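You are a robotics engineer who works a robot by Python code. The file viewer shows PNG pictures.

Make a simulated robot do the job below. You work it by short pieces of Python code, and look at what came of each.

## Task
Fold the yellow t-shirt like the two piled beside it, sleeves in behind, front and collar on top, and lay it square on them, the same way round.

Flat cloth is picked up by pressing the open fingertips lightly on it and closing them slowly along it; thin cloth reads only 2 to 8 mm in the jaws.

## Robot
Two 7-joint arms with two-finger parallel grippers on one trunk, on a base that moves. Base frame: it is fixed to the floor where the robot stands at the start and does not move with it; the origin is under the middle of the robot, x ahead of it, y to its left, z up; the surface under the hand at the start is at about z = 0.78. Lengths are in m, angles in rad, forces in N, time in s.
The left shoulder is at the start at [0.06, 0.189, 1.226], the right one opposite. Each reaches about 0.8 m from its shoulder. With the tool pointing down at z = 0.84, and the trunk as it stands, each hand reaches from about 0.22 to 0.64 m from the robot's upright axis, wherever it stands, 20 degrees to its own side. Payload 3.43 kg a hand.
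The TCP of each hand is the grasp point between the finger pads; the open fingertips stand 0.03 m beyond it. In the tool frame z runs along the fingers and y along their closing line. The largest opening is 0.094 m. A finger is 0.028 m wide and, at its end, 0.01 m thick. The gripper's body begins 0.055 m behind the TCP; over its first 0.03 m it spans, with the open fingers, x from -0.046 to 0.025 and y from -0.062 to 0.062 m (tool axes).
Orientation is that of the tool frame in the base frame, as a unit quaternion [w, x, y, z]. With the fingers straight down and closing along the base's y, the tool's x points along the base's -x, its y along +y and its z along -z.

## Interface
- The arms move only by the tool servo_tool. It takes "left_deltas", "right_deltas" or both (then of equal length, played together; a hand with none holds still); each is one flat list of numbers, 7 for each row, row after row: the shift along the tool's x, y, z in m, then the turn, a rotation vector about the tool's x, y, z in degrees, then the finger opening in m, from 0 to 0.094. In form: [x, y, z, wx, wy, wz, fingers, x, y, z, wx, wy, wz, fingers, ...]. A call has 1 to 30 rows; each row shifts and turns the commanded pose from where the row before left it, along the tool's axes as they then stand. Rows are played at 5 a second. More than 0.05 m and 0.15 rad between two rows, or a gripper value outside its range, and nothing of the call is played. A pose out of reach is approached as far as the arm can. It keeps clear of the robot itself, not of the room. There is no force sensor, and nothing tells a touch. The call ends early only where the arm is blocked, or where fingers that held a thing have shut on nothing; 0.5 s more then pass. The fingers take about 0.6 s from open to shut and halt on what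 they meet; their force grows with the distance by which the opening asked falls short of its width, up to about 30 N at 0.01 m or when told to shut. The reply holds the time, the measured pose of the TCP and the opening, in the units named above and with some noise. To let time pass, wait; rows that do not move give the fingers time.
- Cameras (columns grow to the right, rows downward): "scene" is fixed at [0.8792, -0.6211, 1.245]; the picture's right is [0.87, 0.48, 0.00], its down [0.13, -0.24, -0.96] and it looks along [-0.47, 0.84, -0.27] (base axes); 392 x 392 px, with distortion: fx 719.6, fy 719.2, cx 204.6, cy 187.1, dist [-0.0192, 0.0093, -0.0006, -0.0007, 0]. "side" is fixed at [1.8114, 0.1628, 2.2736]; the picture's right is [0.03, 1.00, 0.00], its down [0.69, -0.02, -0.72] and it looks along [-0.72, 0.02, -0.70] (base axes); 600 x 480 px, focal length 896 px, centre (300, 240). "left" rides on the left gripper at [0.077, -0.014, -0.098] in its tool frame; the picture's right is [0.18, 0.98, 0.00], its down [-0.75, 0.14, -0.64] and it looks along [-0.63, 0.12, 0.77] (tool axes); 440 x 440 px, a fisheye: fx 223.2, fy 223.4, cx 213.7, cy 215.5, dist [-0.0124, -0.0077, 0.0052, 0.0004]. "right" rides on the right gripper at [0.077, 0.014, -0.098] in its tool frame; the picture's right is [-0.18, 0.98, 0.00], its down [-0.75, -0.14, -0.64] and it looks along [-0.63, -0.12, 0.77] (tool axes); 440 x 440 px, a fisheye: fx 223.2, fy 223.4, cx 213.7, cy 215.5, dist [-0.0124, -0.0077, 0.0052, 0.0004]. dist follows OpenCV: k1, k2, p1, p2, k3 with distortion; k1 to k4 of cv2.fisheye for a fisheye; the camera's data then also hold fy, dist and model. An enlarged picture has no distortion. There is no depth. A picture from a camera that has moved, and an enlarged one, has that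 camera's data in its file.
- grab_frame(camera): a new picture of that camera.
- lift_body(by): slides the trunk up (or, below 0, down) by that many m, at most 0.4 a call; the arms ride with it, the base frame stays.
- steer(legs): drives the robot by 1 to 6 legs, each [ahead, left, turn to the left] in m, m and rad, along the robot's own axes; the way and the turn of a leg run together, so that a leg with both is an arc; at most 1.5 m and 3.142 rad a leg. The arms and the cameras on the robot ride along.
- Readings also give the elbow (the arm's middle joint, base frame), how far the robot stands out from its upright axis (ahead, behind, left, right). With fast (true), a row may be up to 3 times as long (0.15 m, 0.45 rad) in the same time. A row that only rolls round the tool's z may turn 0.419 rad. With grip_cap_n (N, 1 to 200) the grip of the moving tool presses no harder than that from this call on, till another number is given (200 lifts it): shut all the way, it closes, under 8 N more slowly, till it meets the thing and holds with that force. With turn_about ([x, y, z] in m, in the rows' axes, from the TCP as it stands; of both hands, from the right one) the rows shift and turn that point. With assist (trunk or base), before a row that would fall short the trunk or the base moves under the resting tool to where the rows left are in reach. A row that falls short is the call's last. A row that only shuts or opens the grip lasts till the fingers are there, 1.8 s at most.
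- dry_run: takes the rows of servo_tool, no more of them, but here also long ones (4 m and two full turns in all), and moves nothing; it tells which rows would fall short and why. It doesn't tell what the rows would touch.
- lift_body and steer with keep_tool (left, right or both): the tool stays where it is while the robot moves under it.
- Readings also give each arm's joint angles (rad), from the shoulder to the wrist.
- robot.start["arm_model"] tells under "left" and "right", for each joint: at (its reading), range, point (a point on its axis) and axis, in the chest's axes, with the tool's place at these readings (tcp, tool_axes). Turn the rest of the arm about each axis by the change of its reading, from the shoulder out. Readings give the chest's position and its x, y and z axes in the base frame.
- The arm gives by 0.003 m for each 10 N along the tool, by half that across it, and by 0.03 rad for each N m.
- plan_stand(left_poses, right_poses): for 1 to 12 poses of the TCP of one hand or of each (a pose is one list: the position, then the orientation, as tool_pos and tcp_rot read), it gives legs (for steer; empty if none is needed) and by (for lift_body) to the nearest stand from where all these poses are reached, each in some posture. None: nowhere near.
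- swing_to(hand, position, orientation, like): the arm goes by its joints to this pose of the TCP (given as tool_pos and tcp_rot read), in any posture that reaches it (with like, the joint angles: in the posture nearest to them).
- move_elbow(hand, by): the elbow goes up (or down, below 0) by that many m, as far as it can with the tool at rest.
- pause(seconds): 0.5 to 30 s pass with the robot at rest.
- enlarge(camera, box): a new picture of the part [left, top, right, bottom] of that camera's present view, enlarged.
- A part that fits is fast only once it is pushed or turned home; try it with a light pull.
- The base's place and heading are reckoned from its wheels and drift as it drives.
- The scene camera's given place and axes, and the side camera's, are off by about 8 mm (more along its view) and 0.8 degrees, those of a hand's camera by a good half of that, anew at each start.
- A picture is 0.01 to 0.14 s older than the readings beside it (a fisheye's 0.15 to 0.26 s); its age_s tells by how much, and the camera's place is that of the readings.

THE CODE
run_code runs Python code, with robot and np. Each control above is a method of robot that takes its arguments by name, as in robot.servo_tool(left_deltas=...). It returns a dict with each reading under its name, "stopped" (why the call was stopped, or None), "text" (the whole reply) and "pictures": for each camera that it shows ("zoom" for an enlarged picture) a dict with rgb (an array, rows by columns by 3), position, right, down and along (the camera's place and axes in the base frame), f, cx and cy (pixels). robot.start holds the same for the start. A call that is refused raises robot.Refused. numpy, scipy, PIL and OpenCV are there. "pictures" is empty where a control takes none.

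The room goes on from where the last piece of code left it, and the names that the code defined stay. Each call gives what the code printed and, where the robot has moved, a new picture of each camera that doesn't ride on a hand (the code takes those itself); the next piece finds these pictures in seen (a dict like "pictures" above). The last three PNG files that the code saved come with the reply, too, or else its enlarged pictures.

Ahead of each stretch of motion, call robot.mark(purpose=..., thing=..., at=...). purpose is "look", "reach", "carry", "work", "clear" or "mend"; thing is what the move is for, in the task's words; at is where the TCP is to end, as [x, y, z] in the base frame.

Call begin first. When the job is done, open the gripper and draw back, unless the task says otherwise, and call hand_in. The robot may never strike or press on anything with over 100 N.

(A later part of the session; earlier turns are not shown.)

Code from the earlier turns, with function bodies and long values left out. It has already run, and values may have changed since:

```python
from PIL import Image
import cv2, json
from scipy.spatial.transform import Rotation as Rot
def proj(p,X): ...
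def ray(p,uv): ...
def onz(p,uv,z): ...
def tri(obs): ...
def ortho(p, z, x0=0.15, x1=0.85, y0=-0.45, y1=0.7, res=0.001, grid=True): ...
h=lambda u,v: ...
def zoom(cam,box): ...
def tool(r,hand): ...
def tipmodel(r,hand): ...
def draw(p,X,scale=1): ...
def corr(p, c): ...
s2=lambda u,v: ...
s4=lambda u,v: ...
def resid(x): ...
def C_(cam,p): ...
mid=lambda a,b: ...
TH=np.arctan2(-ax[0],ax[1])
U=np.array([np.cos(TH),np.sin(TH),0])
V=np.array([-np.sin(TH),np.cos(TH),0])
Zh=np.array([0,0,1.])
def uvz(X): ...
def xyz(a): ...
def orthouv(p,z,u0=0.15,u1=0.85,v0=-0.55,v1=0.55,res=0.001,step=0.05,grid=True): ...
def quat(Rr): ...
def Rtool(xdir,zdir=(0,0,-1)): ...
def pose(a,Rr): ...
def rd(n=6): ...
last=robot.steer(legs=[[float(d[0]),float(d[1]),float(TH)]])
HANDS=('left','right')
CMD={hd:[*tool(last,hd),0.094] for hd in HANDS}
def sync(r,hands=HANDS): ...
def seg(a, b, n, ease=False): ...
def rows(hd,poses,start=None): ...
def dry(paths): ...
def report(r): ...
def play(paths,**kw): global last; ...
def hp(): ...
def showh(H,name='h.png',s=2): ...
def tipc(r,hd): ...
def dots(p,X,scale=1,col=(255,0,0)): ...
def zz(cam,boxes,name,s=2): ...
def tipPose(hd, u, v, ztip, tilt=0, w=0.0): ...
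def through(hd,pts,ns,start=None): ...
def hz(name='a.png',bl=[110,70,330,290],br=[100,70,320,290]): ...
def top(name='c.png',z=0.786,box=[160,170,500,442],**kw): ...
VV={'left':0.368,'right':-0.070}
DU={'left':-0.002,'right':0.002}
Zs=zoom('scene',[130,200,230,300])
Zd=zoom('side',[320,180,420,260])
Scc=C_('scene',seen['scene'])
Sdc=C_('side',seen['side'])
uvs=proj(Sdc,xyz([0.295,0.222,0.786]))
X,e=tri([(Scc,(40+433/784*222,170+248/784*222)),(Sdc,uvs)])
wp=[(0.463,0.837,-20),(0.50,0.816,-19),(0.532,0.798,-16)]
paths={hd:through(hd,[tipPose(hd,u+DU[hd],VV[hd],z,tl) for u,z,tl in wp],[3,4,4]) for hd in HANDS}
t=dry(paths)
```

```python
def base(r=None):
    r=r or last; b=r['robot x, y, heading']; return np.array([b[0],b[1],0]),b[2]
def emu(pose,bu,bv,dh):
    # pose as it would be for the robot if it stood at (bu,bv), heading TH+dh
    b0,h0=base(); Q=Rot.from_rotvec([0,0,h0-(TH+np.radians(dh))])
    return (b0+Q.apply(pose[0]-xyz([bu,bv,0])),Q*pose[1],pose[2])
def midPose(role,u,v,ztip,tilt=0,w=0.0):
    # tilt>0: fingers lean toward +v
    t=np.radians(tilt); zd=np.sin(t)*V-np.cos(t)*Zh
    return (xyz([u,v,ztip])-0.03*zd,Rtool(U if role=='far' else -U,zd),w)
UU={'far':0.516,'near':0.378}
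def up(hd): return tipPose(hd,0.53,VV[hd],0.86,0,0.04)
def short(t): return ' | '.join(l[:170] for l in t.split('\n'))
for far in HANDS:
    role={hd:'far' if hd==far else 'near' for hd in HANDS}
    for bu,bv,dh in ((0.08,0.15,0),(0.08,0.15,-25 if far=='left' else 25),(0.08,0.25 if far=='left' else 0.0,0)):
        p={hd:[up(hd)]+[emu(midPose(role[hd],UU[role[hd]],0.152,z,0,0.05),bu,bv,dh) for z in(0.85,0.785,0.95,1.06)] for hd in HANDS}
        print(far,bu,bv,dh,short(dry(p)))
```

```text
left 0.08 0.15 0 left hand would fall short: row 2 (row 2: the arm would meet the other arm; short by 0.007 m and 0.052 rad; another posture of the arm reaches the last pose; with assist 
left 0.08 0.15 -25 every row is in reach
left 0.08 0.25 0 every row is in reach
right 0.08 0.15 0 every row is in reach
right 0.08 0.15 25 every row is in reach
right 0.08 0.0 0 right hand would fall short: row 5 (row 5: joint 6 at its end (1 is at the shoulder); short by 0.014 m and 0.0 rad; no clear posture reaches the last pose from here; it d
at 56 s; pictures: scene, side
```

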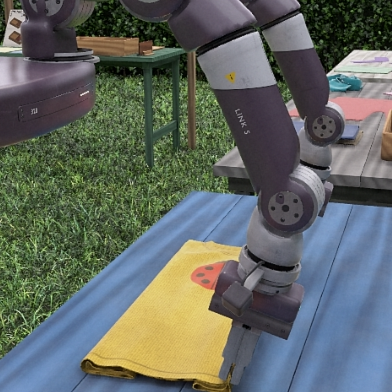

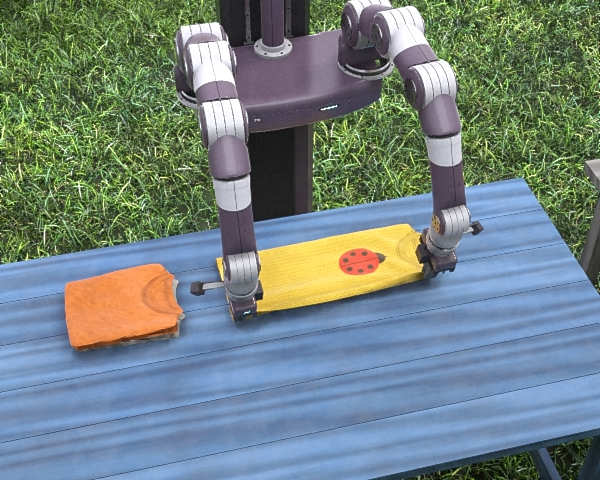

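```python
def lay(role,du=0.0,tl=25):
    u=0.438+(0.069-du)*(1 if role=='far' else -1)
    return [midPose(role,u,v,z,t,0.0) for v,z,t in((-0.165,1.075,0),(-0.21,1.04,3),(-0.32,0.935,tl/2),(-0.42,0.85,tl),(-0.45,0.89,tl))]
def tag(t):
    if 'every row' in t: return 'OK'
    import re
    return ' | '.join(l[:5]+re.sub(r'\(1 is at the shoulder\)','',l[l.find('row'):])[:75] for l in t.split('\n'))
far='left'; role={hd:'far' if hd==far else 'near' for hd in HANDS}
for st in ((0.08,0.22,0),(0.08,0.22,-15),(0.08,0.20,-25),(0.08,0.15,-25),(0.08,0.26,-15)):
    for du in(0,0.01):
        p={hd:[up(hd)]+[emu(midPose(role[hd],UU[role[hd]]+(-du if role[hd]=='far' else du),0.152,z,0,0.05),*st) for z in(0.85,0.785,0.95,1.075)] for hd in HANDS}
        print('pinch',far,st,du,tag(dry(p)))
for st in ((0.08,-0.12,0),(0.08,-0.16,-15),(0.08,-0.16,-25),(0.08,-0.2,-25),(0.08,-0.12,-25),(0.1,-0.16,-35)):
    for du in(0,0.01):
        p={hd:[up(hd)]+[emu(midPose(role[hd],UU[role[hd]],0.152,z,0,0.05),0.08,0.22,-15) for z in(0.85,1.075)]+[emu(q,*st) for q in lay(role[hd],du)] for hd in HANDS}
        print('lay',far,st,du,tag(dry(p)))
```

```text
pinch left (0.08, 0.22, 0) 0 left row 3 (row 3: the arm would meet the other arm; short by 0.045 m and 0.0 ra
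pinch left (0.08, 0.22, 0) 0.01 left row 2 (row 2: the arm would meet the other arm; short by 0.01 m and 0.052 r
pinch left (0.08, 0.22, -15) 0 OK
pinch left (0.08, 0.22, -15) 0.01 left row 3 (row 3: the arm would meet the other arm; short by 0.05 m and 0.0 rad
pinch left (0.08, 0.2, -25) 0 OK
pinch left (0.08, 0.2, -25) 0.01 OK
pinch left (0.08, 0.15, -25) 0 OK
pinch left (0.08, 0.15, -25) 0.01 OK
pinch left (0.08, 0.26, -15) 0 OK
pinch left (0.08, 0.26, -15) 0.01 OK
lay left (0.08, -0.12, 0) 0 left row 6, 7, 8 (row 6: joint 3, 6 at its end ; short by 0.069 m and 0.07 rad; 
lay left (0.08, -0.12, 0) 0.01 left row 6, 7, 8 (row 6: joint 6 at its end ; short by 0.062 m and 0.052 rad; no
lay left (0.08, -0.16, -15) 0 left row 7, 8 (row 7: joint 6 at its end ; short by 0.109 m and 0.175 rad; no cl
lay left (0.08, -0.16, -15) 0.01 left row 7, 8 (row 7: joint 6 at its end ; short by 0.102 m and 0.157 rad; no cl
lay left (0.08, -0.16, -25) 0 left row 7, 8 (row 7: joint 6 at its end ; short by 0.077 m and 0.122 rad; no cl
lay left (0.08, -0.16, -25) 0.01 left row 7, 8 (row 7: joint 6 at its end ; short by 0.074 m and 0.122 rad; no cl
lay left (0.08, -0.2, -25) 0 left row 7, 8 (row 7: joint 6 at its end ; short by 0.046 m and 0.07 rad; no cle
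lay left (0.08, -0.2, -25) 0.01 left row 7, 8 (row 7: joint 6 at its end ; short by 0.043 m and 0.07 rad; no cle
lay left (0.08, -0.12, -25) 0 left row 7, 8 (row 7: joint 6 at its end ; short by 0.11 m and 0.175 rad; no cle
lay left (0.08, -0.12, -25) 0.01 left row 7, 8 (row 7: joint 6 at its end ; short by 0.104 m and 0.157 rad; no cl
lay left (0.1, -0.16, -35) 0 left row 7, 8 (row 7: joint 6 at its end ; short by 0.04 m and 0.07 rad; no clea
lay left (0.1, -0.16, -35) 0.01 left row 7, 8 (row 7: joint 6 at its end ; short by 0.035 m and 0.052 rad; no cl
at 56 s; pictures: scene, side
```

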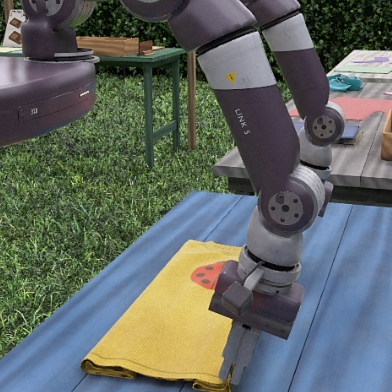

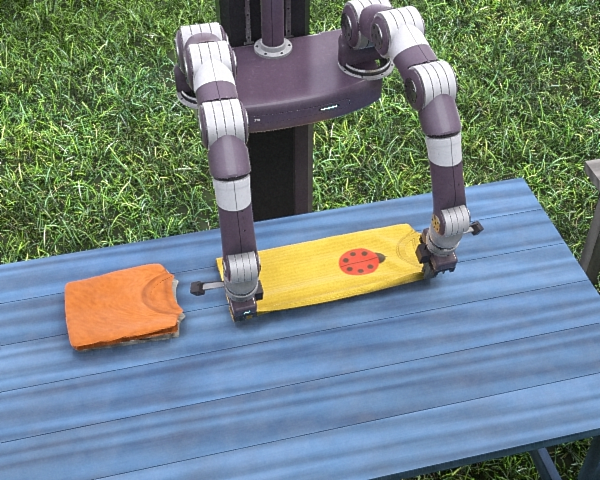

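```python
far='left'; role={hd:'far' if hd==far else 'near' for hd in HANDS}
for st in ((0.08,-0.16,-25),(0.08,-0.22,-25),(0.08,-0.28,-25),(0.11,-0.22,-25),(0.11,-0.26,-30),(0.1,-0.24,-35)):
    for tl in(0,15,25):
        p={hd:[up(hd)]+[emu(midPose(role[hd],UU[role[hd]],0.152,z,0,0.05),0.08,0.17,-25) for z in(0.85,1.075)]+[emu(q,*st) for q in lay(role[hd],0.005,tl)] for hd in HANDS}
        print('lay',far,st,tl,tag(dry(p)))
far='right'; role={hd:'far' if hd==far else 'near' for hd in HANDS}
for st in ((0.08,-0.40,25),(0.08,-0.46,25),(0.1,-0.46,15),(0.1,-0.46,0)):
    for tl in(0,25):
        p={hd:[up(hd)]+[emu(midPose(role[hd],UU[role[hd]],0.152,z,0,0.05),0.08,0.13,25) for z in(0.85,1.075)]+[emu(q,*st) for q in lay(role[hd],0.005,tl)] for hd in HANDS}
        print('lay',far,st,tl,tag(dry(p)))
```

```text
lay left (0.08, -0.16, -25) 0 OK
lay left (0.08, -0.16, -25) 15 left row 7, 8 (row 7: joint 6 at its end ; short by 0.02 m and 0.017 rad; no cle
lay left (0.08, -0.16, -25) 25 left row 7, 8 (row 7: joint 6 at its end ; short by 0.076 m and 0.122 rad; no cl
lay left (0.08, -0.22, -25) 0 OK
lay left (0.08, -0.22, -25) 15 OK
lay left (0.08, -0.22, -25) 25 left row 7, 8 (row 7: joint 6 at its end ; short by 0.03 m and 0.052 rad; no cle
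lay left (0.08, -0.28, -25) 0 left row 4 (row 4: joint 7 at its end ; short by 0.007 m and 0.0 rad; another po
lay left (0.08, -0.28, -25) 15 left row 4 (row 4: joint 7 at its end ; short by 0.007 m and 0.0 rad; another po
lay left (0.08, -0.28, -25) 25 left row 4, 8 (row 4: joint 7 at its end ; short by 0.007 m and 0.0 rad; another
lay left (0.11, -0.22, -25) 0 OK
lay left (0.11, -0.22, -25) 15 OK
lay left (0.11, -0.22, -25) 25 left row 7, 8 (row 7: joint 6 at its end ; short by 0.017 m and 0.035 rad; no cl
lay left (0.11, -0.26, -30) 0 left row 4, 7 (row 4: the arm would meet the other arm; short by 0.07 m and 0.03 | rightrow 4, 6, 7 (row 4: the arm would meet the other arm; short by 0.065 m and 
lay left (0.11, -0.26, -30) 15 left row 4, 7 (row 4: the arm would meet the other arm; short by 0.07 m and 0.03 | rightrow 4, 6, 7 (row 4: the arm would meet the other arm; short by 0.065 m and 
lay left (0.11, -0.26, -30) 25 left row 4, 7, 8 (row 4: the arm would meet the other arm; short by 0.07 m and 0 | rightrow 4, 6, 7 (row 4: the arm would meet the other arm; short by 0.065 m and 
lay left (0.1, -0.24, -35) 0 left row 4, 7 (row 4: the arm would meet the other arm; short by 0.076 m and 0.0 | rightrow 4, 5, 6, 7 (row 4: the arm would meet the other arm; short by 0.068 m a
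lay left (0.1, -0.24, -35) 15 left row 4, 7 (row 4: the arm would meet the other arm; short by 0.076 m and 0.0 | rightrow 4, 5, 6, 7 (row 4: the arm would meet the other arm; short by 0.068 m a
lay left (0.1, -0.24, -35) 25 left row 4, 8 (row 4: the arm would meet the other arm; short by 0.076 m and 0.0 | rightrow 4, 5, 6 (row 4: the arm would meet the other arm; short by 0.068 m and 
lay right (0.08, -0.4, 25) 0 left row 8 (row 8: the arm would meet the robot's body; short by 0.012 m and 0.0
lay right (0.08, -0.4, 25) 25 left row 8 (row 8: the arm would meet the other arm; short by 0.011 m and 0.0 ra | rightrow 7, 8 (row 7: joint 3, 7 at its end ; short by 0.116 m and 0.192 rad; an
lay right (0.08, -0.46, 25) 0 rightrow 4 (row 4: joint 6 at its end ; short by 0.053 m and 0.0 rad; another po
lay right (0.08, -0.46, 25) 25 rightrow 4, 7, 8 (row 4: joint 6 at its end ; short by 0.053 m and 0.0 rad; anot
lay right (0.1, -0.46, 15) 0 rightrow 4, 5 (row 4: joint 6 at its end ; short by 0.083 m and 0.035 rad; anoth
lay right (0.1, -0.46, 15) 25 left row 8 (row 8: the arm would meet the other arm; short by 0.045 m and 0.0 ra | rightrow 4, 5, 7, 8 (row 4: joint 6 at its end ; short by 0.083 m and 0.035 rad;
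lay right (0.1, -0.46, 0) 0 rightrow 4, 5 (row 4: joint 6 at its end ; short by 0.142 m and 0.14 rad; anothe
lay right (0.1, -0.46, 0) 25 left row 7, 8 (row 7: the arm would meet the other arm; short by 0.044 m and 0.0 | rightrow 4, 5, 7, 8 (row 4: joint 6 at its end ; short by 0.142 m and 0.14 rad;
at 56 s; pictures: scene, side
```

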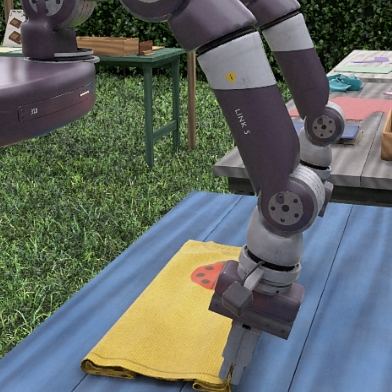

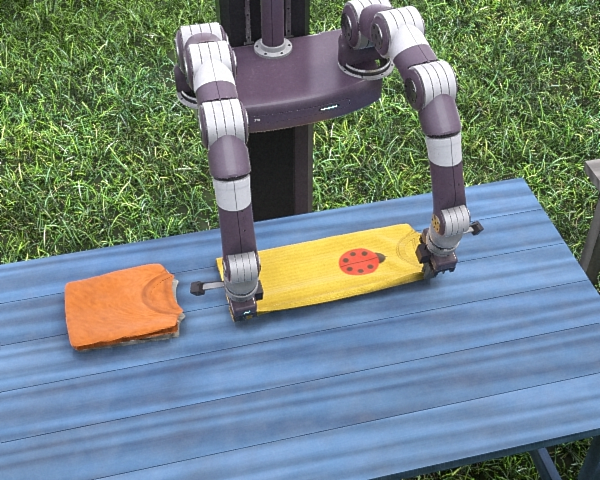

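```python
robot.mark(purpose='clear',thing='yellow t-shirt',at=[float(a) for a in xyz([0.545,0.36,0.90])])
paths={hd:through(hd,[tipPose(hd,0.537+DU[hd],VV[hd],0.80,-16,0.018),tipPose(hd,0.544+DU[hd],VV[hd],0.81,-14,0.03),tipPose(hd,0.55+DU[hd],VV[hd],0.84,-8,0.04),tipPose(hd,0.535+DU[hd],VV[hd]+(-0.005 if hd=='left' else 0.02),0.875,0,0.05)],[2,2,2,2]) for hd in HANDS}
t=dry(paths); print(t)
if 'every row' in t:
    play(paths); H8=hp(); showh(H8); zz('scene',[[60,190,262,392]],'b.png'); Zt=top(z=0.79)
```

```text
every row is in reach
t 58.9 stopped None
left uvz [0.5327 0.3632 0.904 ] err mm [-0.3  0.2 -1. ] rot err [ 0.1 -0.1  0.1] w 0.05 [0.054, 0.75, 0.524, 1.534, -0.005, 0.326, -1.625]
right uvz [ 0.5371 -0.0503  0.9034] err mm [ 0.1 -0.3 -1.6] rot err [0.1 0.2 0.2] w 0.0496 [0.037, 0.808, 0.422, 1.592, 0.009, 0.319, -1.613]
at 59 s; pictures: scene, side, h.png, b.png, c.png
```

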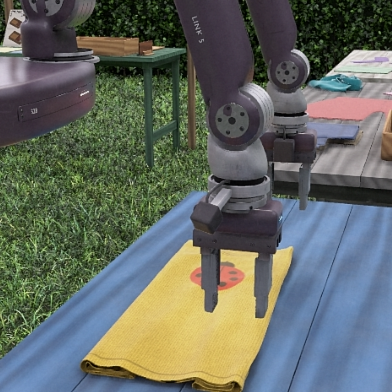

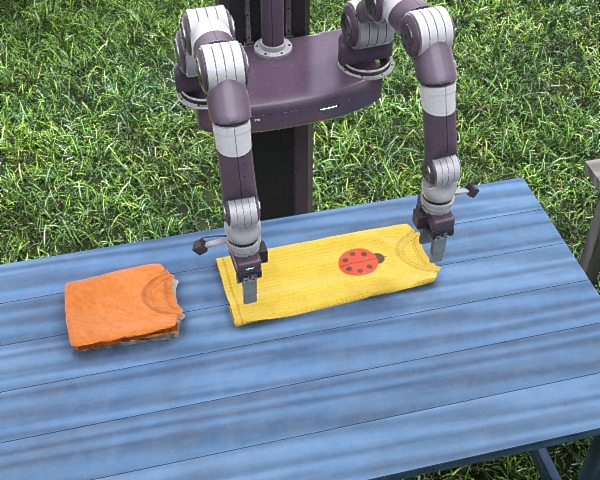

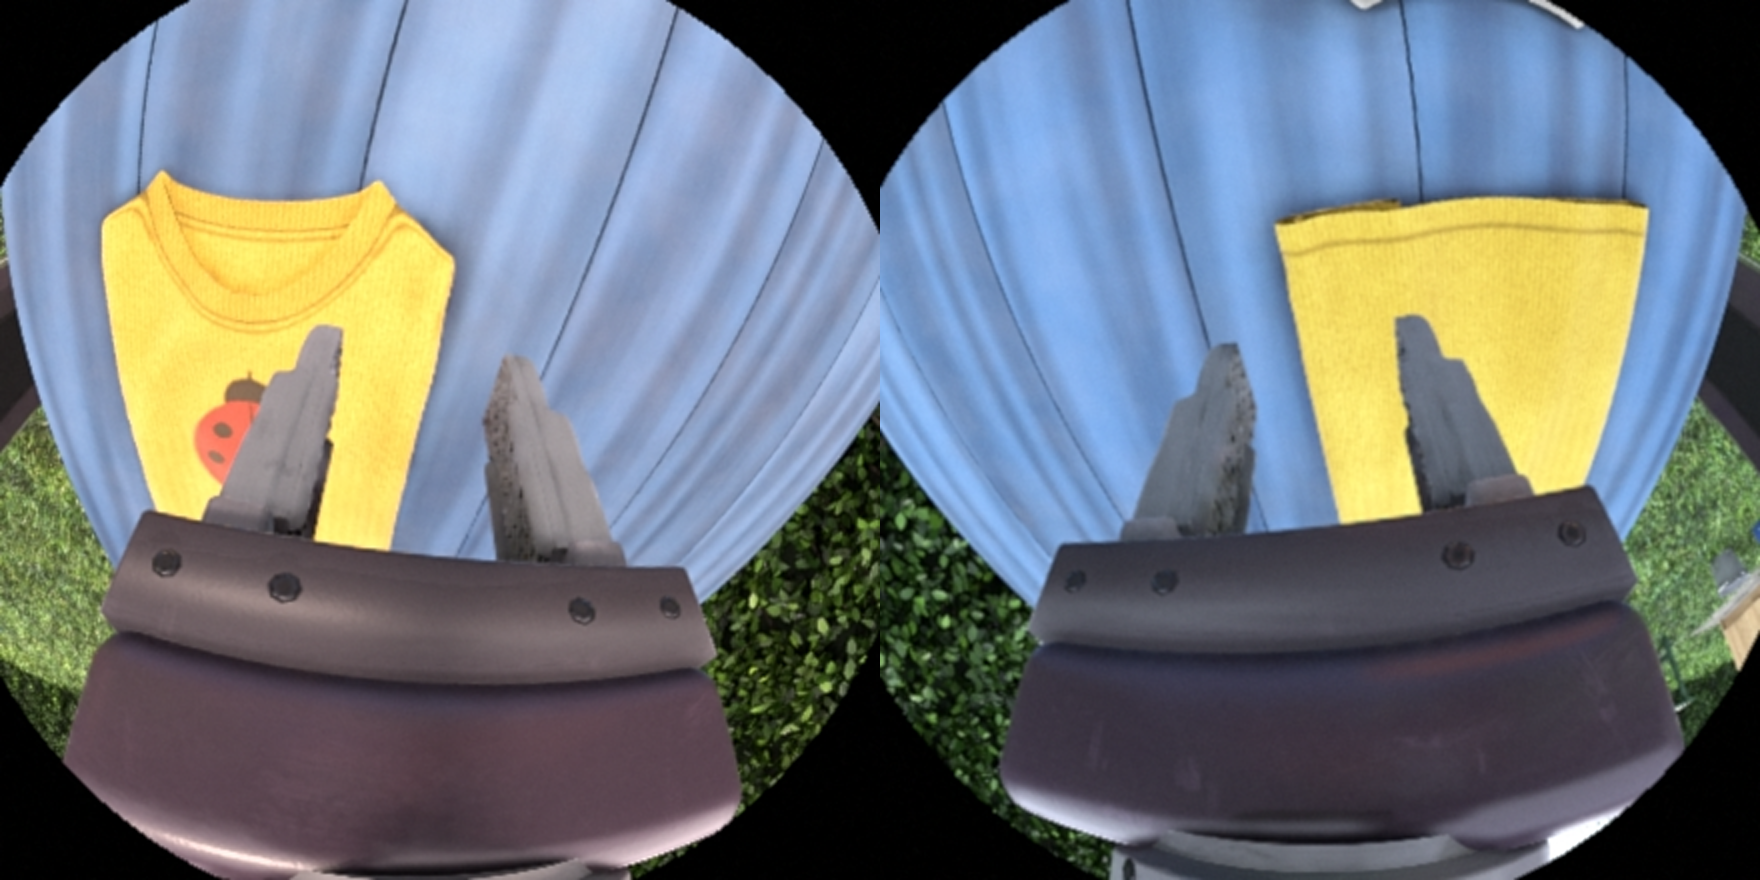

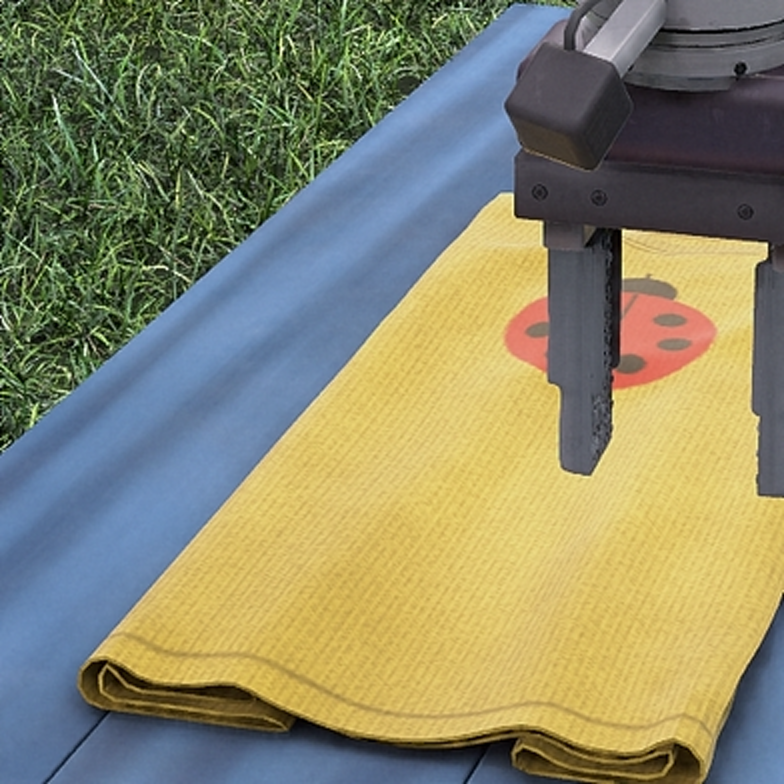

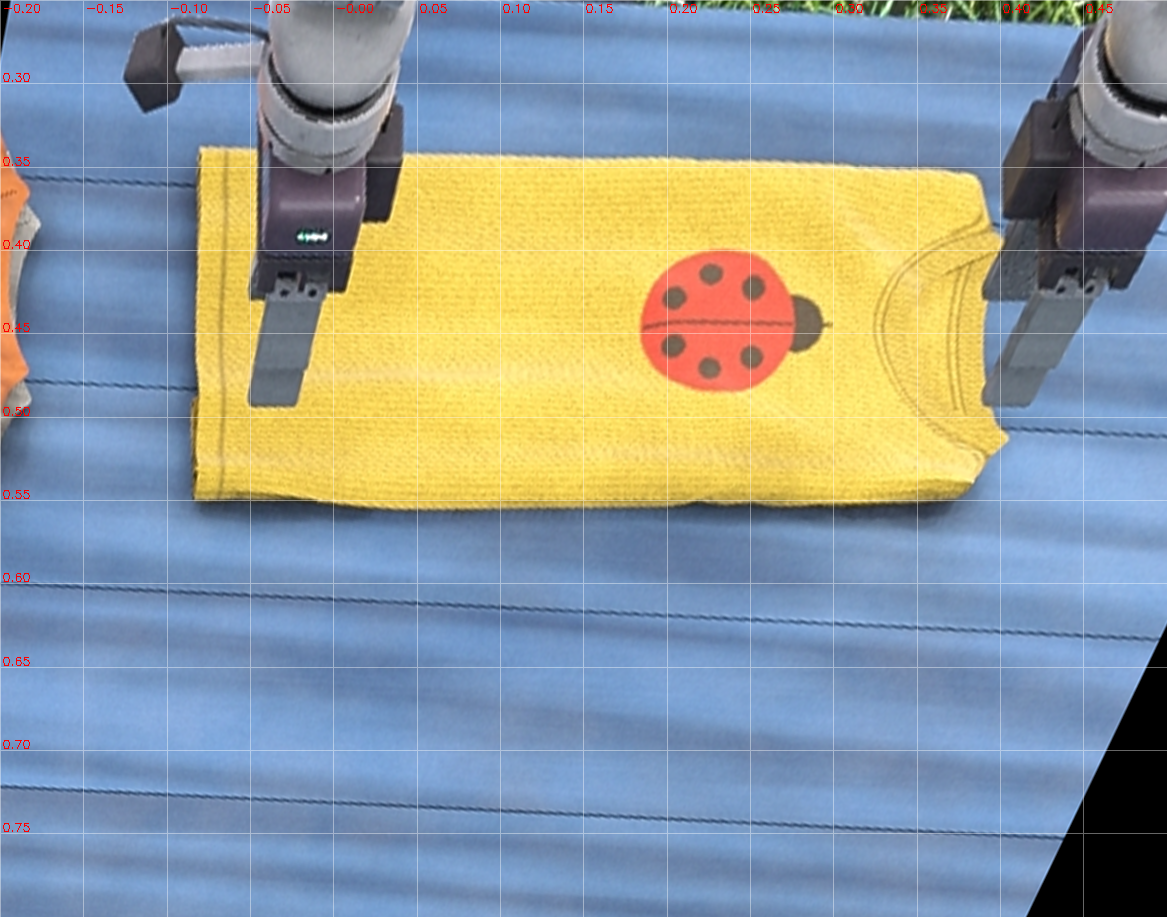

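```python
L8=C_('left',H8['left']); R8=C_('right',H8['right'])
print('col',uvz(onz(L8,s2(163,170),0.784)),uvz(onz(L8,s2(381,179),0.784)),'sh',uvz(onz(L8,s2(102,220),0.79)),uvz(onz(L8,s2(455,262),0.792)))
print('edges',uvz(onz(L8,s2(152,510),0.792)),uvz(onz(L8,s2(392,548),0.795)))
print('hem',uvz(onz(R8,s2(1275-880,222),0.79)),uvz(onz(R8,s2(1649-880,207),0.79)),'edges',uvz(onz(R8,s2(1338-880,520),0.795)),uvz(onz(R8,s2(1588-880,483),0.792)))
def leg(bu,bv,dh):
    b0,h0=base(); dth=TH+np.radians(dh)-h0
    d=Rot.from_rotvec([0,0,-h0-dth/2]).apply(xyz([bu,bv,0])-b0)[:2]/np.sinc(dth/2/np.pi)
    return [float(d[0]),float(d[1]),float(dth)]
robot.mark(purpose='reach',thing='yellow t-shirt',at=[float(a) for a in xyz([0.52,0.15,0.815])])
lg=leg(0.08,0.17,-25); print(lg)
last=robot.steer(legs=[lg],keep_tool='right'); print(last['text']); sync(last)
for hd in HANDS: print(uvz(CMD[hd][0]))
```

```text
col [0.39361183 0.40872979 0.784     ] [0.50549316 0.40848466 0.784     ] sh [0.35554212 0.38434163 0.79      ] [0.54604706 0.37576286 0.792     ]
edges [0.34194713 0.1483392  0.792     ] [0.54606499 0.15354852 0.795     ]
hem [ 0.55319982 -0.08179042  0.79      ] [ 0.34717916 -0.07911949  0.79      ] edges [0.55364238 0.12831604 0.795     ] [0.35021846 0.13682443 0.792     ]
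[-0.0036939259526321, 0.016565806853870685, -0.44386380689879734]
t: 62.8
left_tool_pos: [0.5173, 0.3104, 0.9039]
left_tcp_rot: [0.0, 0.768, 0.641, 0.001]
left_gripper_width: 0.05
left_joint angles: [0.054, 0.75, 0.525, 1.536, -0.007, 0.326, -1.625]
left_elbow: [0.3941, 0.325, 1.3553]
right_tool_pos: [0.5318, 0.0911, 0.9039]
right_tcp_rot: [0.002, 0.794, -0.607, 0.0]
right_gripper_width: 0.0496
right_joint angles: [-0.398, 1.042, 0.264, 1.236, -0.003, 0.6, -1.609]
right_elbow: [0.3529, 0.0509, 1.3139]
trunk travel left (down, up): [-0.798, 0.192]
robot x, y, heading: [0.033, 0.1818, -0.178]
stands out: [0.56, 0.25, 0.31, 0.27]
chest position: [0.0372, 0.1812, 1.2256]
chest axes: [[0.9849, -0.1731, -0.0025], [0.1731, 0.9849, -0.0003], [0.0025, -0.0001, 1.0]]
[0.58012176 0.16554815 0.9039    ]
[ 0.53722443 -0.0500036   0.9039    ]
at 63 s; pictures: scene, side
```

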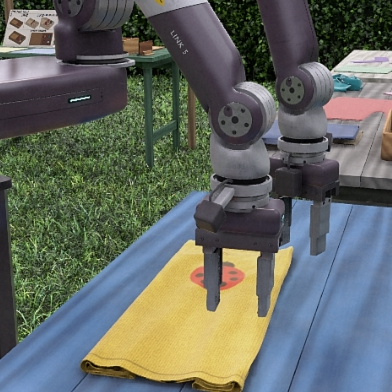

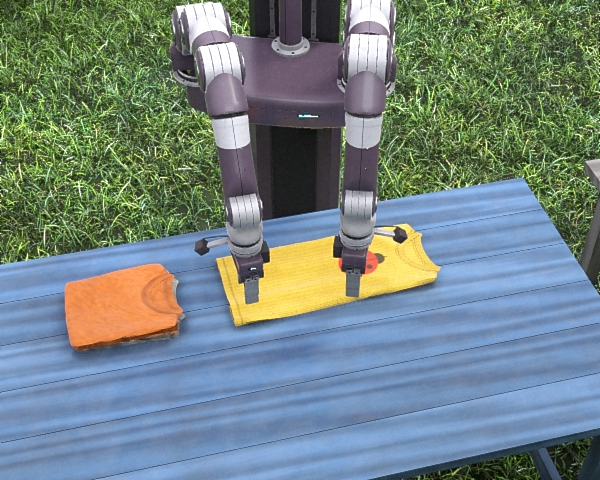

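```python
role={'left':'far','right':'near'}
UU={'far':0.519,'near':0.381}; VM=0.153
tl_=midPose('far',0.519,VM,0.83,0,0.06); tr_=midPose('near',0.381,VM,0.83,0,0.06)
pl=seg(CMD['left'],tl_,14,True); pr=seg(CMD['right'],tr_,14,True)
pr=[(p-U*0.04*np.sin(np.pi*(i+1)/14),Q,w) for i,(p,Q,w) in enumerate(pr)]
paths={'left':pl,'right':pr}
t=dry(paths); print(t)
p2={hd:paths[hd]+[midPose(role[hd],UU[role[hd]],VM,z,0,0.06) for z in(0.783,0.95,1.08)] for hd in HANDS}
t2=dry(p2); print(t2)
if 'every row' in t and 'every row' in t2:
    play(paths); H9=hp(); showh(H9); zz('scene',[[100,190,302,392]],'b.png'); Zt=top(z=0.79)
```

```text
every row is in reach
every row is in reach
t 67.0 stopped None
left uvz [0.5187 0.1523 0.8603] err mm [-0.3 -0.7  0.3] rot err [ 0.1 -0.2  0. ] w 0.0599 [-0.052, 0.775, 0.637, 1.606, -0.033, 0.12, -2.62]
right uvz [0.382  0.1525 0.8604] err mm [ 1.  -0.5  0.4] rot err [0.1 0.  0. ] w 0.0585 [-0.948, 0.878, 0.497, 1.566, 0.0, 0.199, 0.51]
at 67 s; pictures: scene, side, h.png, b.png, c.png
```

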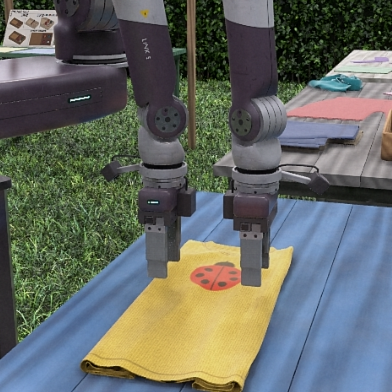

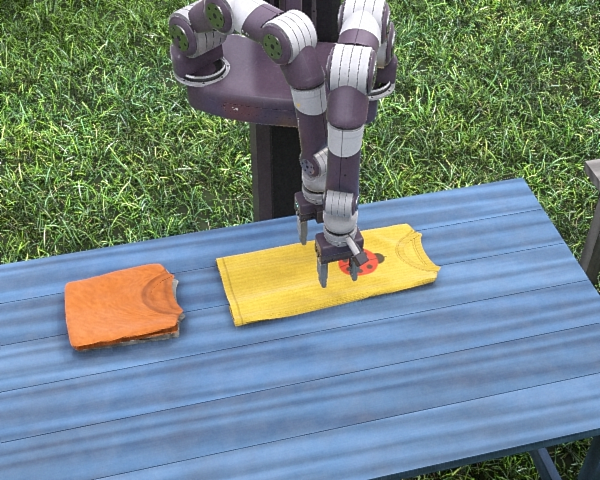

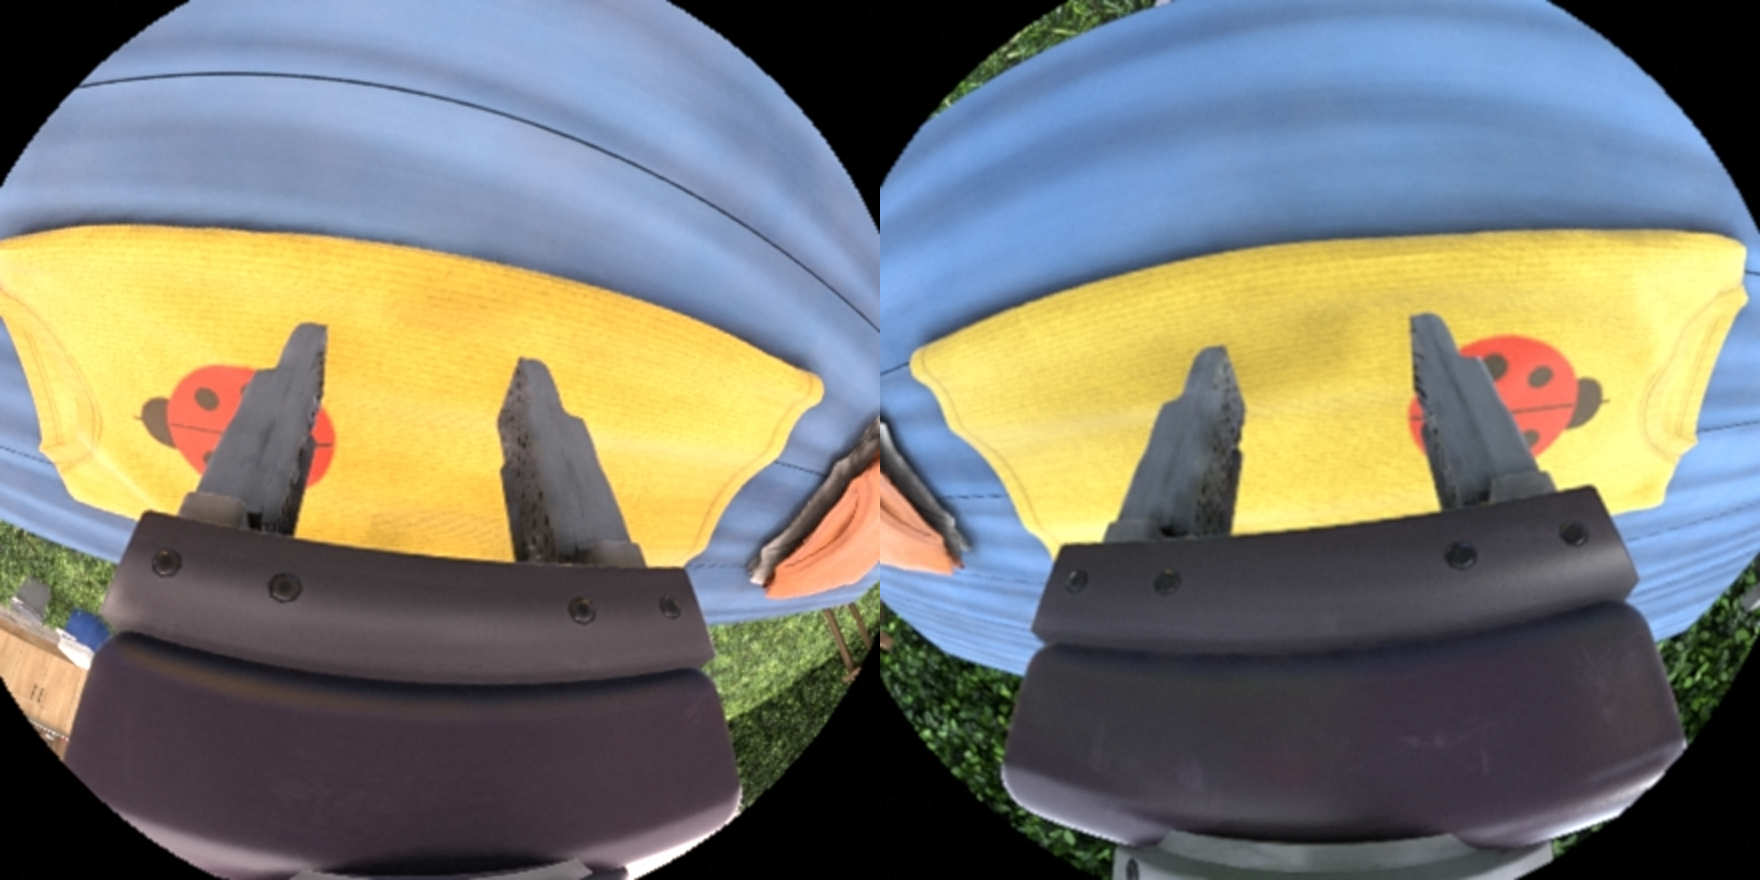

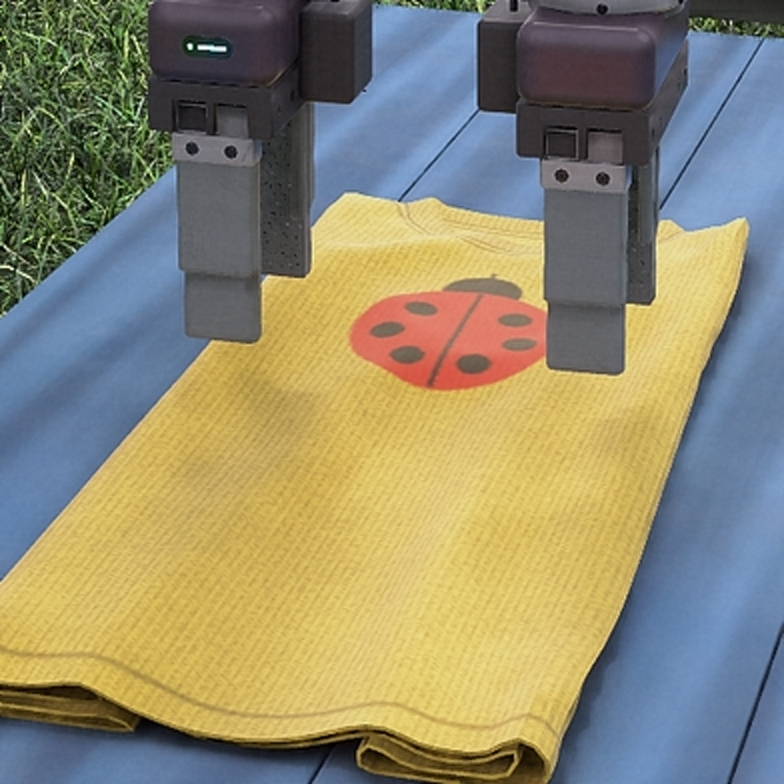

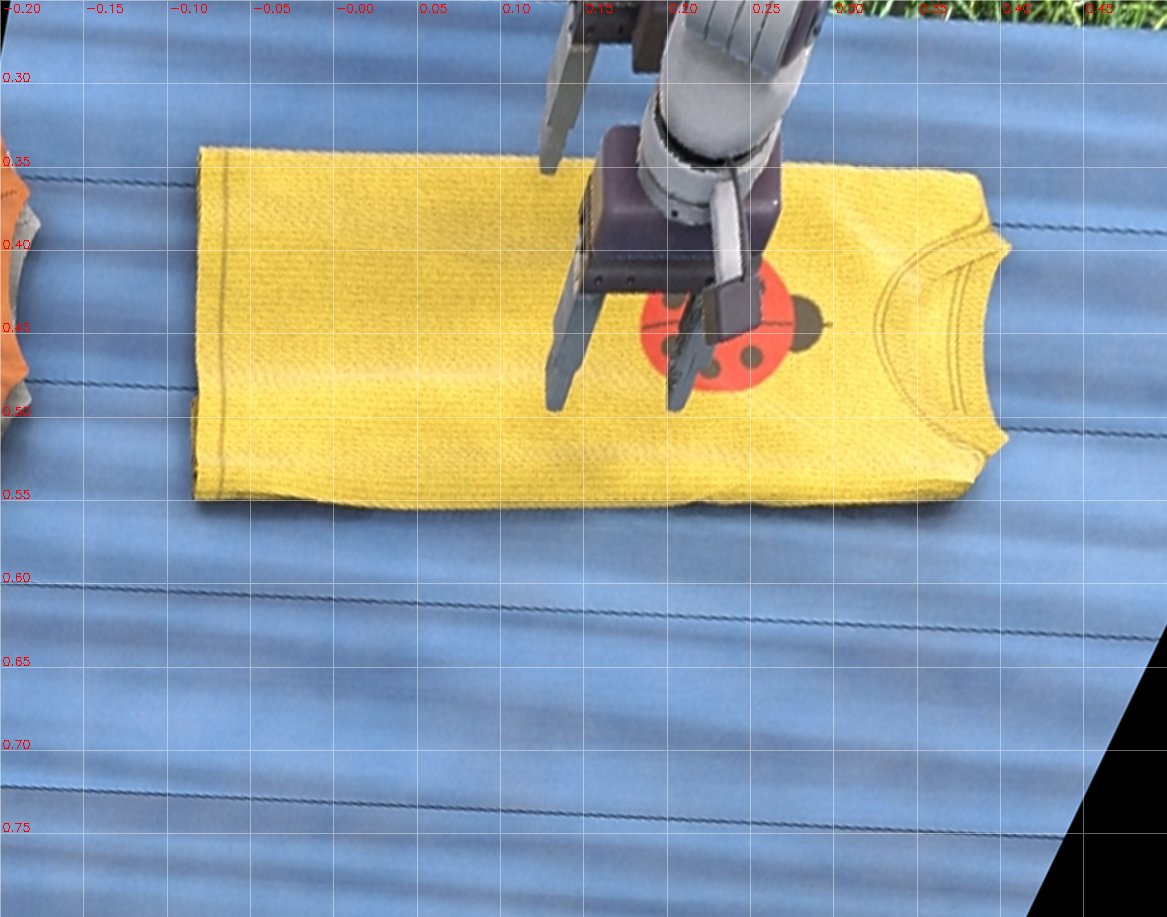

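```python
L9=C_('left',H9['left']); R9=C_('right',H9['right'])
Image.fromarray(orthouv(L9,0.79,u0=0.3,u1=0.62,v0=-0.15,v1=0.45,res=0.0005)).save('a.png')
Image.fromarray(orthouv(R9,0.79,u0=0.3,u1=0.62,v0=-0.15,v1=0.45,res=0.0005)).save('b.png')
T=np.vstack([tipc(last,hd) for hd in HANDS])
Zs2=zoom('scene',[130,220,280,310]); Zd2=zoom('side',[285,220,385,300])
Image.fromarray(np.hstack([dots(C_('scene',Zs2),T,2)[:480],dots(C_('side',Zd2),T)])).save('c.png')
```

```text
at 67 s; pictures: a.png, b.png, c.png
```

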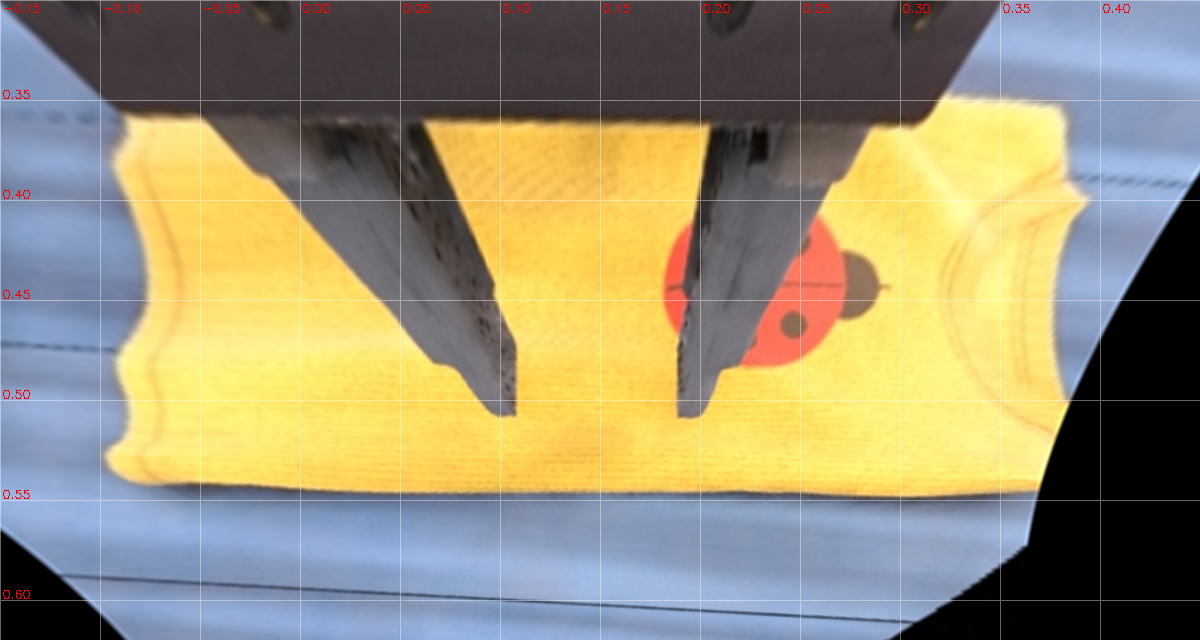

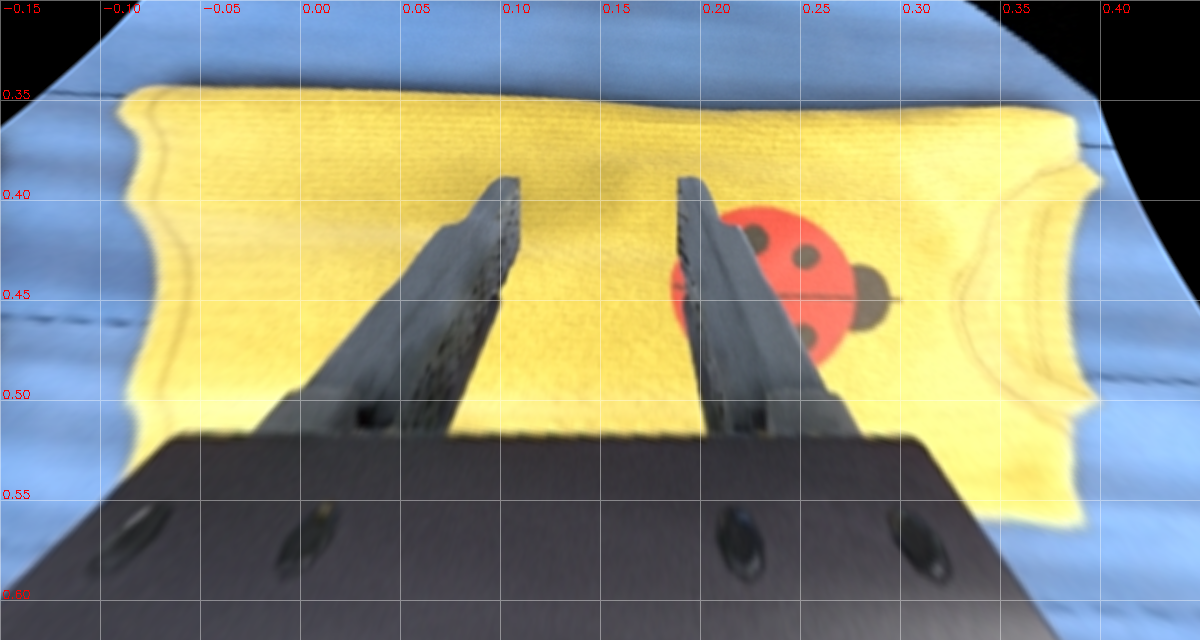

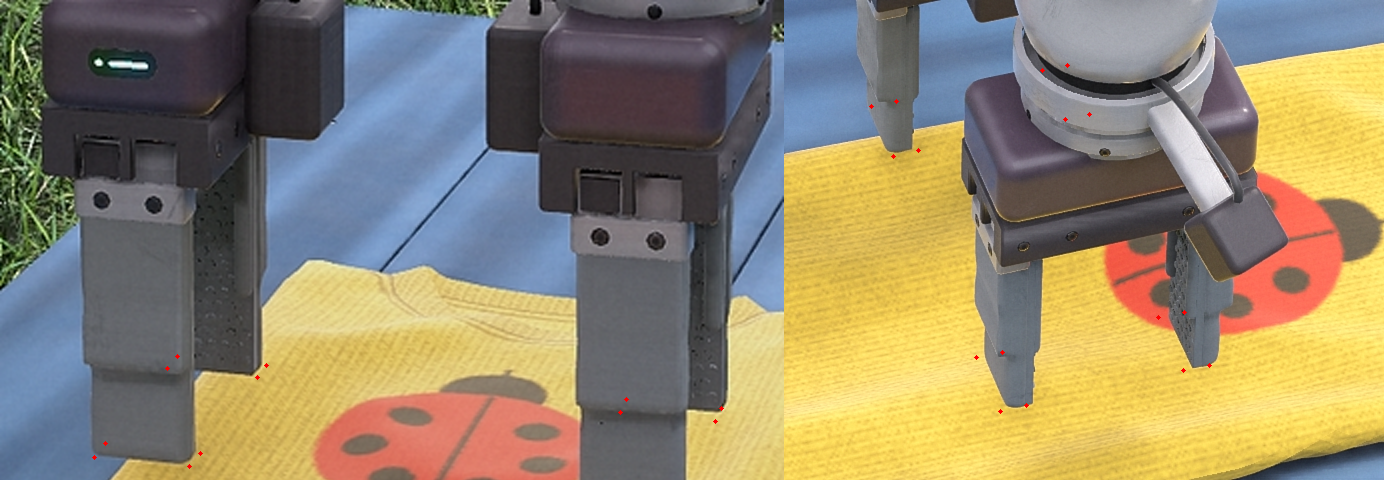

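```python
G={'left':(0.517,0.1515),'right':(0.380,0.1545)}
paths={hd:through(hd,[midPose(role[hd],*G[hd],0.792,0,0.06),midPose(role[hd],*G[hd],0.7805,0,0.06)],[3,4]) for hd in HANDS}
t=dry(paths); print(t)
if 'every row' in t:
    r=play(paths); hz(); zz('scene',[[130,240,280,350]],'b.png')
```

```text
every row is in reach
t 68.7 stopped None
left uvz [0.5165 0.1507 0.8134] err mm [-0.5 -0.8  2.9] rot err [ 0.  -0.3  0. ] w 0.0599 [-0.058, 0.929, 0.649, 1.487, -0.058, 0.072, -2.59]
right uvz [0.3806 0.1543 0.8136] err mm [ 0.6 -0.2  3.1] rot err [ 0.1 -0.2  0. ] w 0.0585 [-0.951, 1.026, 0.504, 1.45, -0.002, 0.157, 0.515]
at 69 s; pictures: scene, side, a.png, b.png
```

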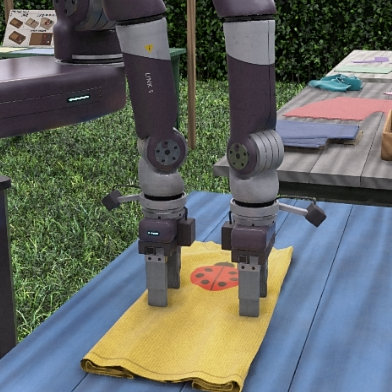

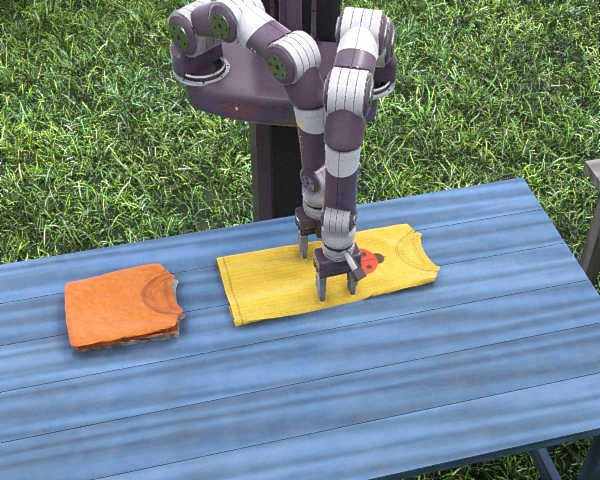

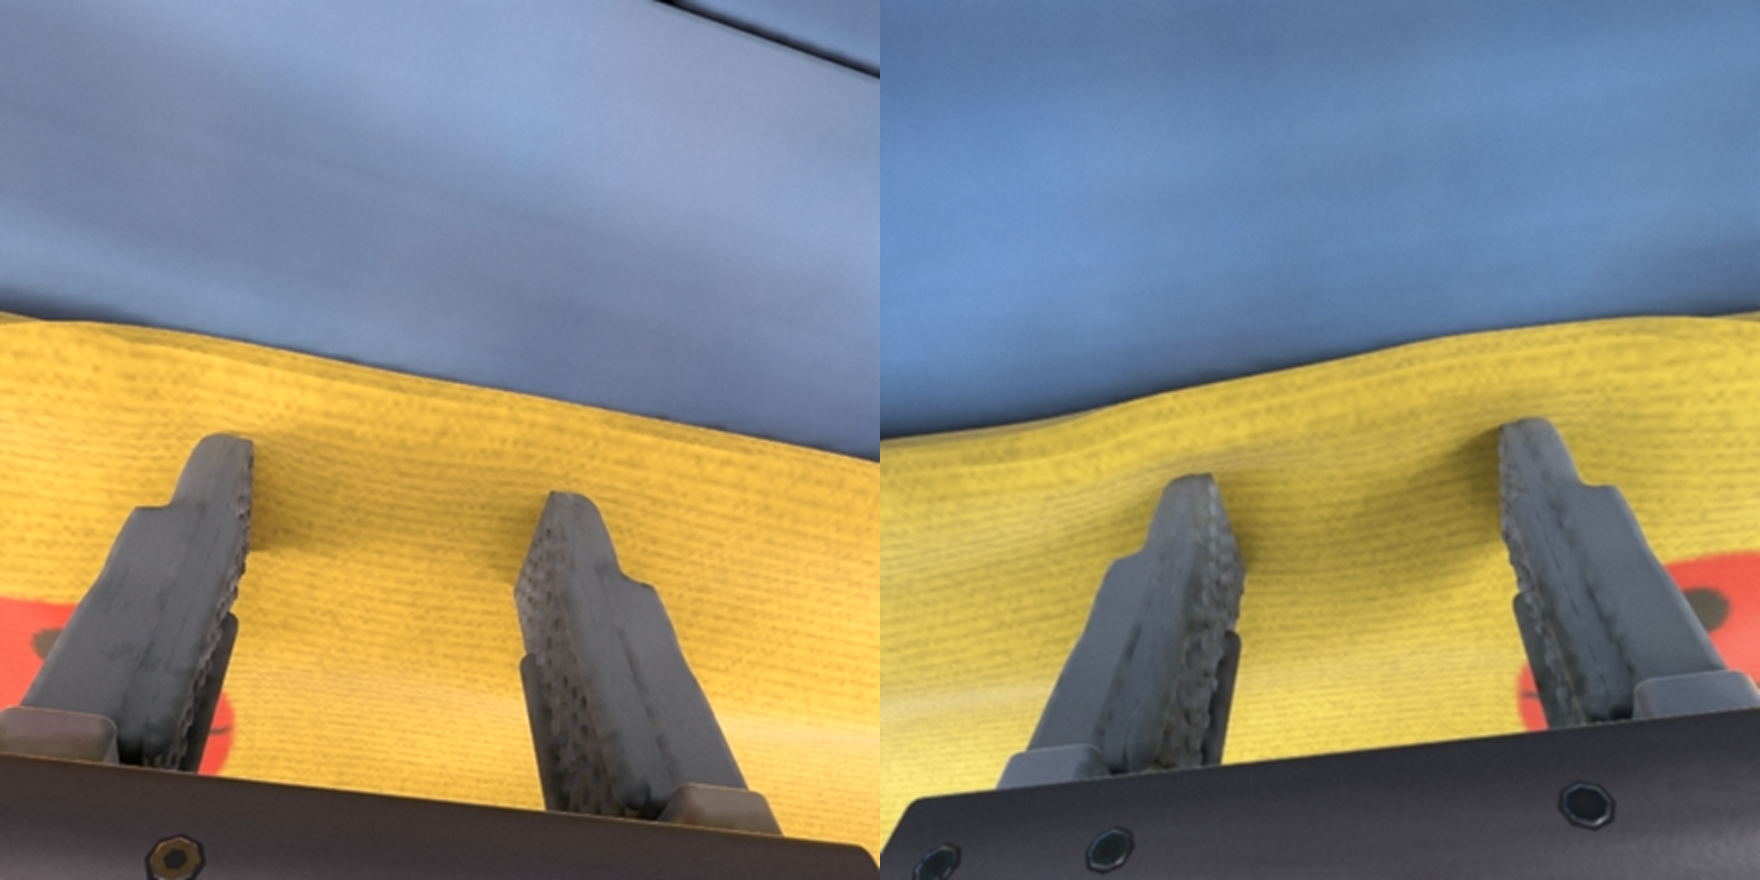

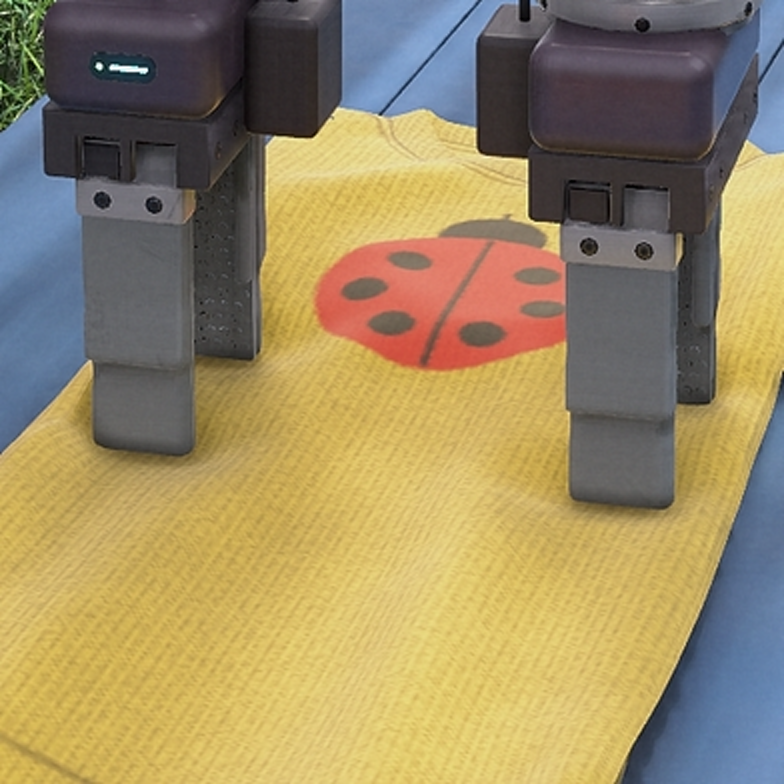

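```python
ws=[0.053,0.046,0.039,0.032,0.025,0.018,0.010,0.0]
paths={hd:[midPose(role[hd],*G[hd],0.7805+0.0015*(i+1)/len(ws),0,w) for i,w in enumerate(ws)] for hd in HANDS}
r=play(paths); hz(); zz('scene',[[130,240,280,350]],'b.png'); Image.fromarray(zoom('side',[285,240,385,320])['rgb']).save('c.png')
```

```text
t 77.0 stopped None
left uvz [0.517  0.1501 0.8146] err mm [ 0.  -1.4  2.6] rot err [ 0.  -0.3  0.1] w 0.0084 [-0.058, 0.925, 0.642, 1.494, -0.042, 0.072, -2.604]
right uvz [0.3809 0.1541 0.8145] err mm [ 0.9 -0.4  2.5] rot err [-0.1  0.2 -0.1] w 0.0072 [-0.953, 1.025, 0.501, 1.452, -0.005, 0.169, 0.522]
at 77 s; pictures: scene, side, a.png, b.png, c.png
```

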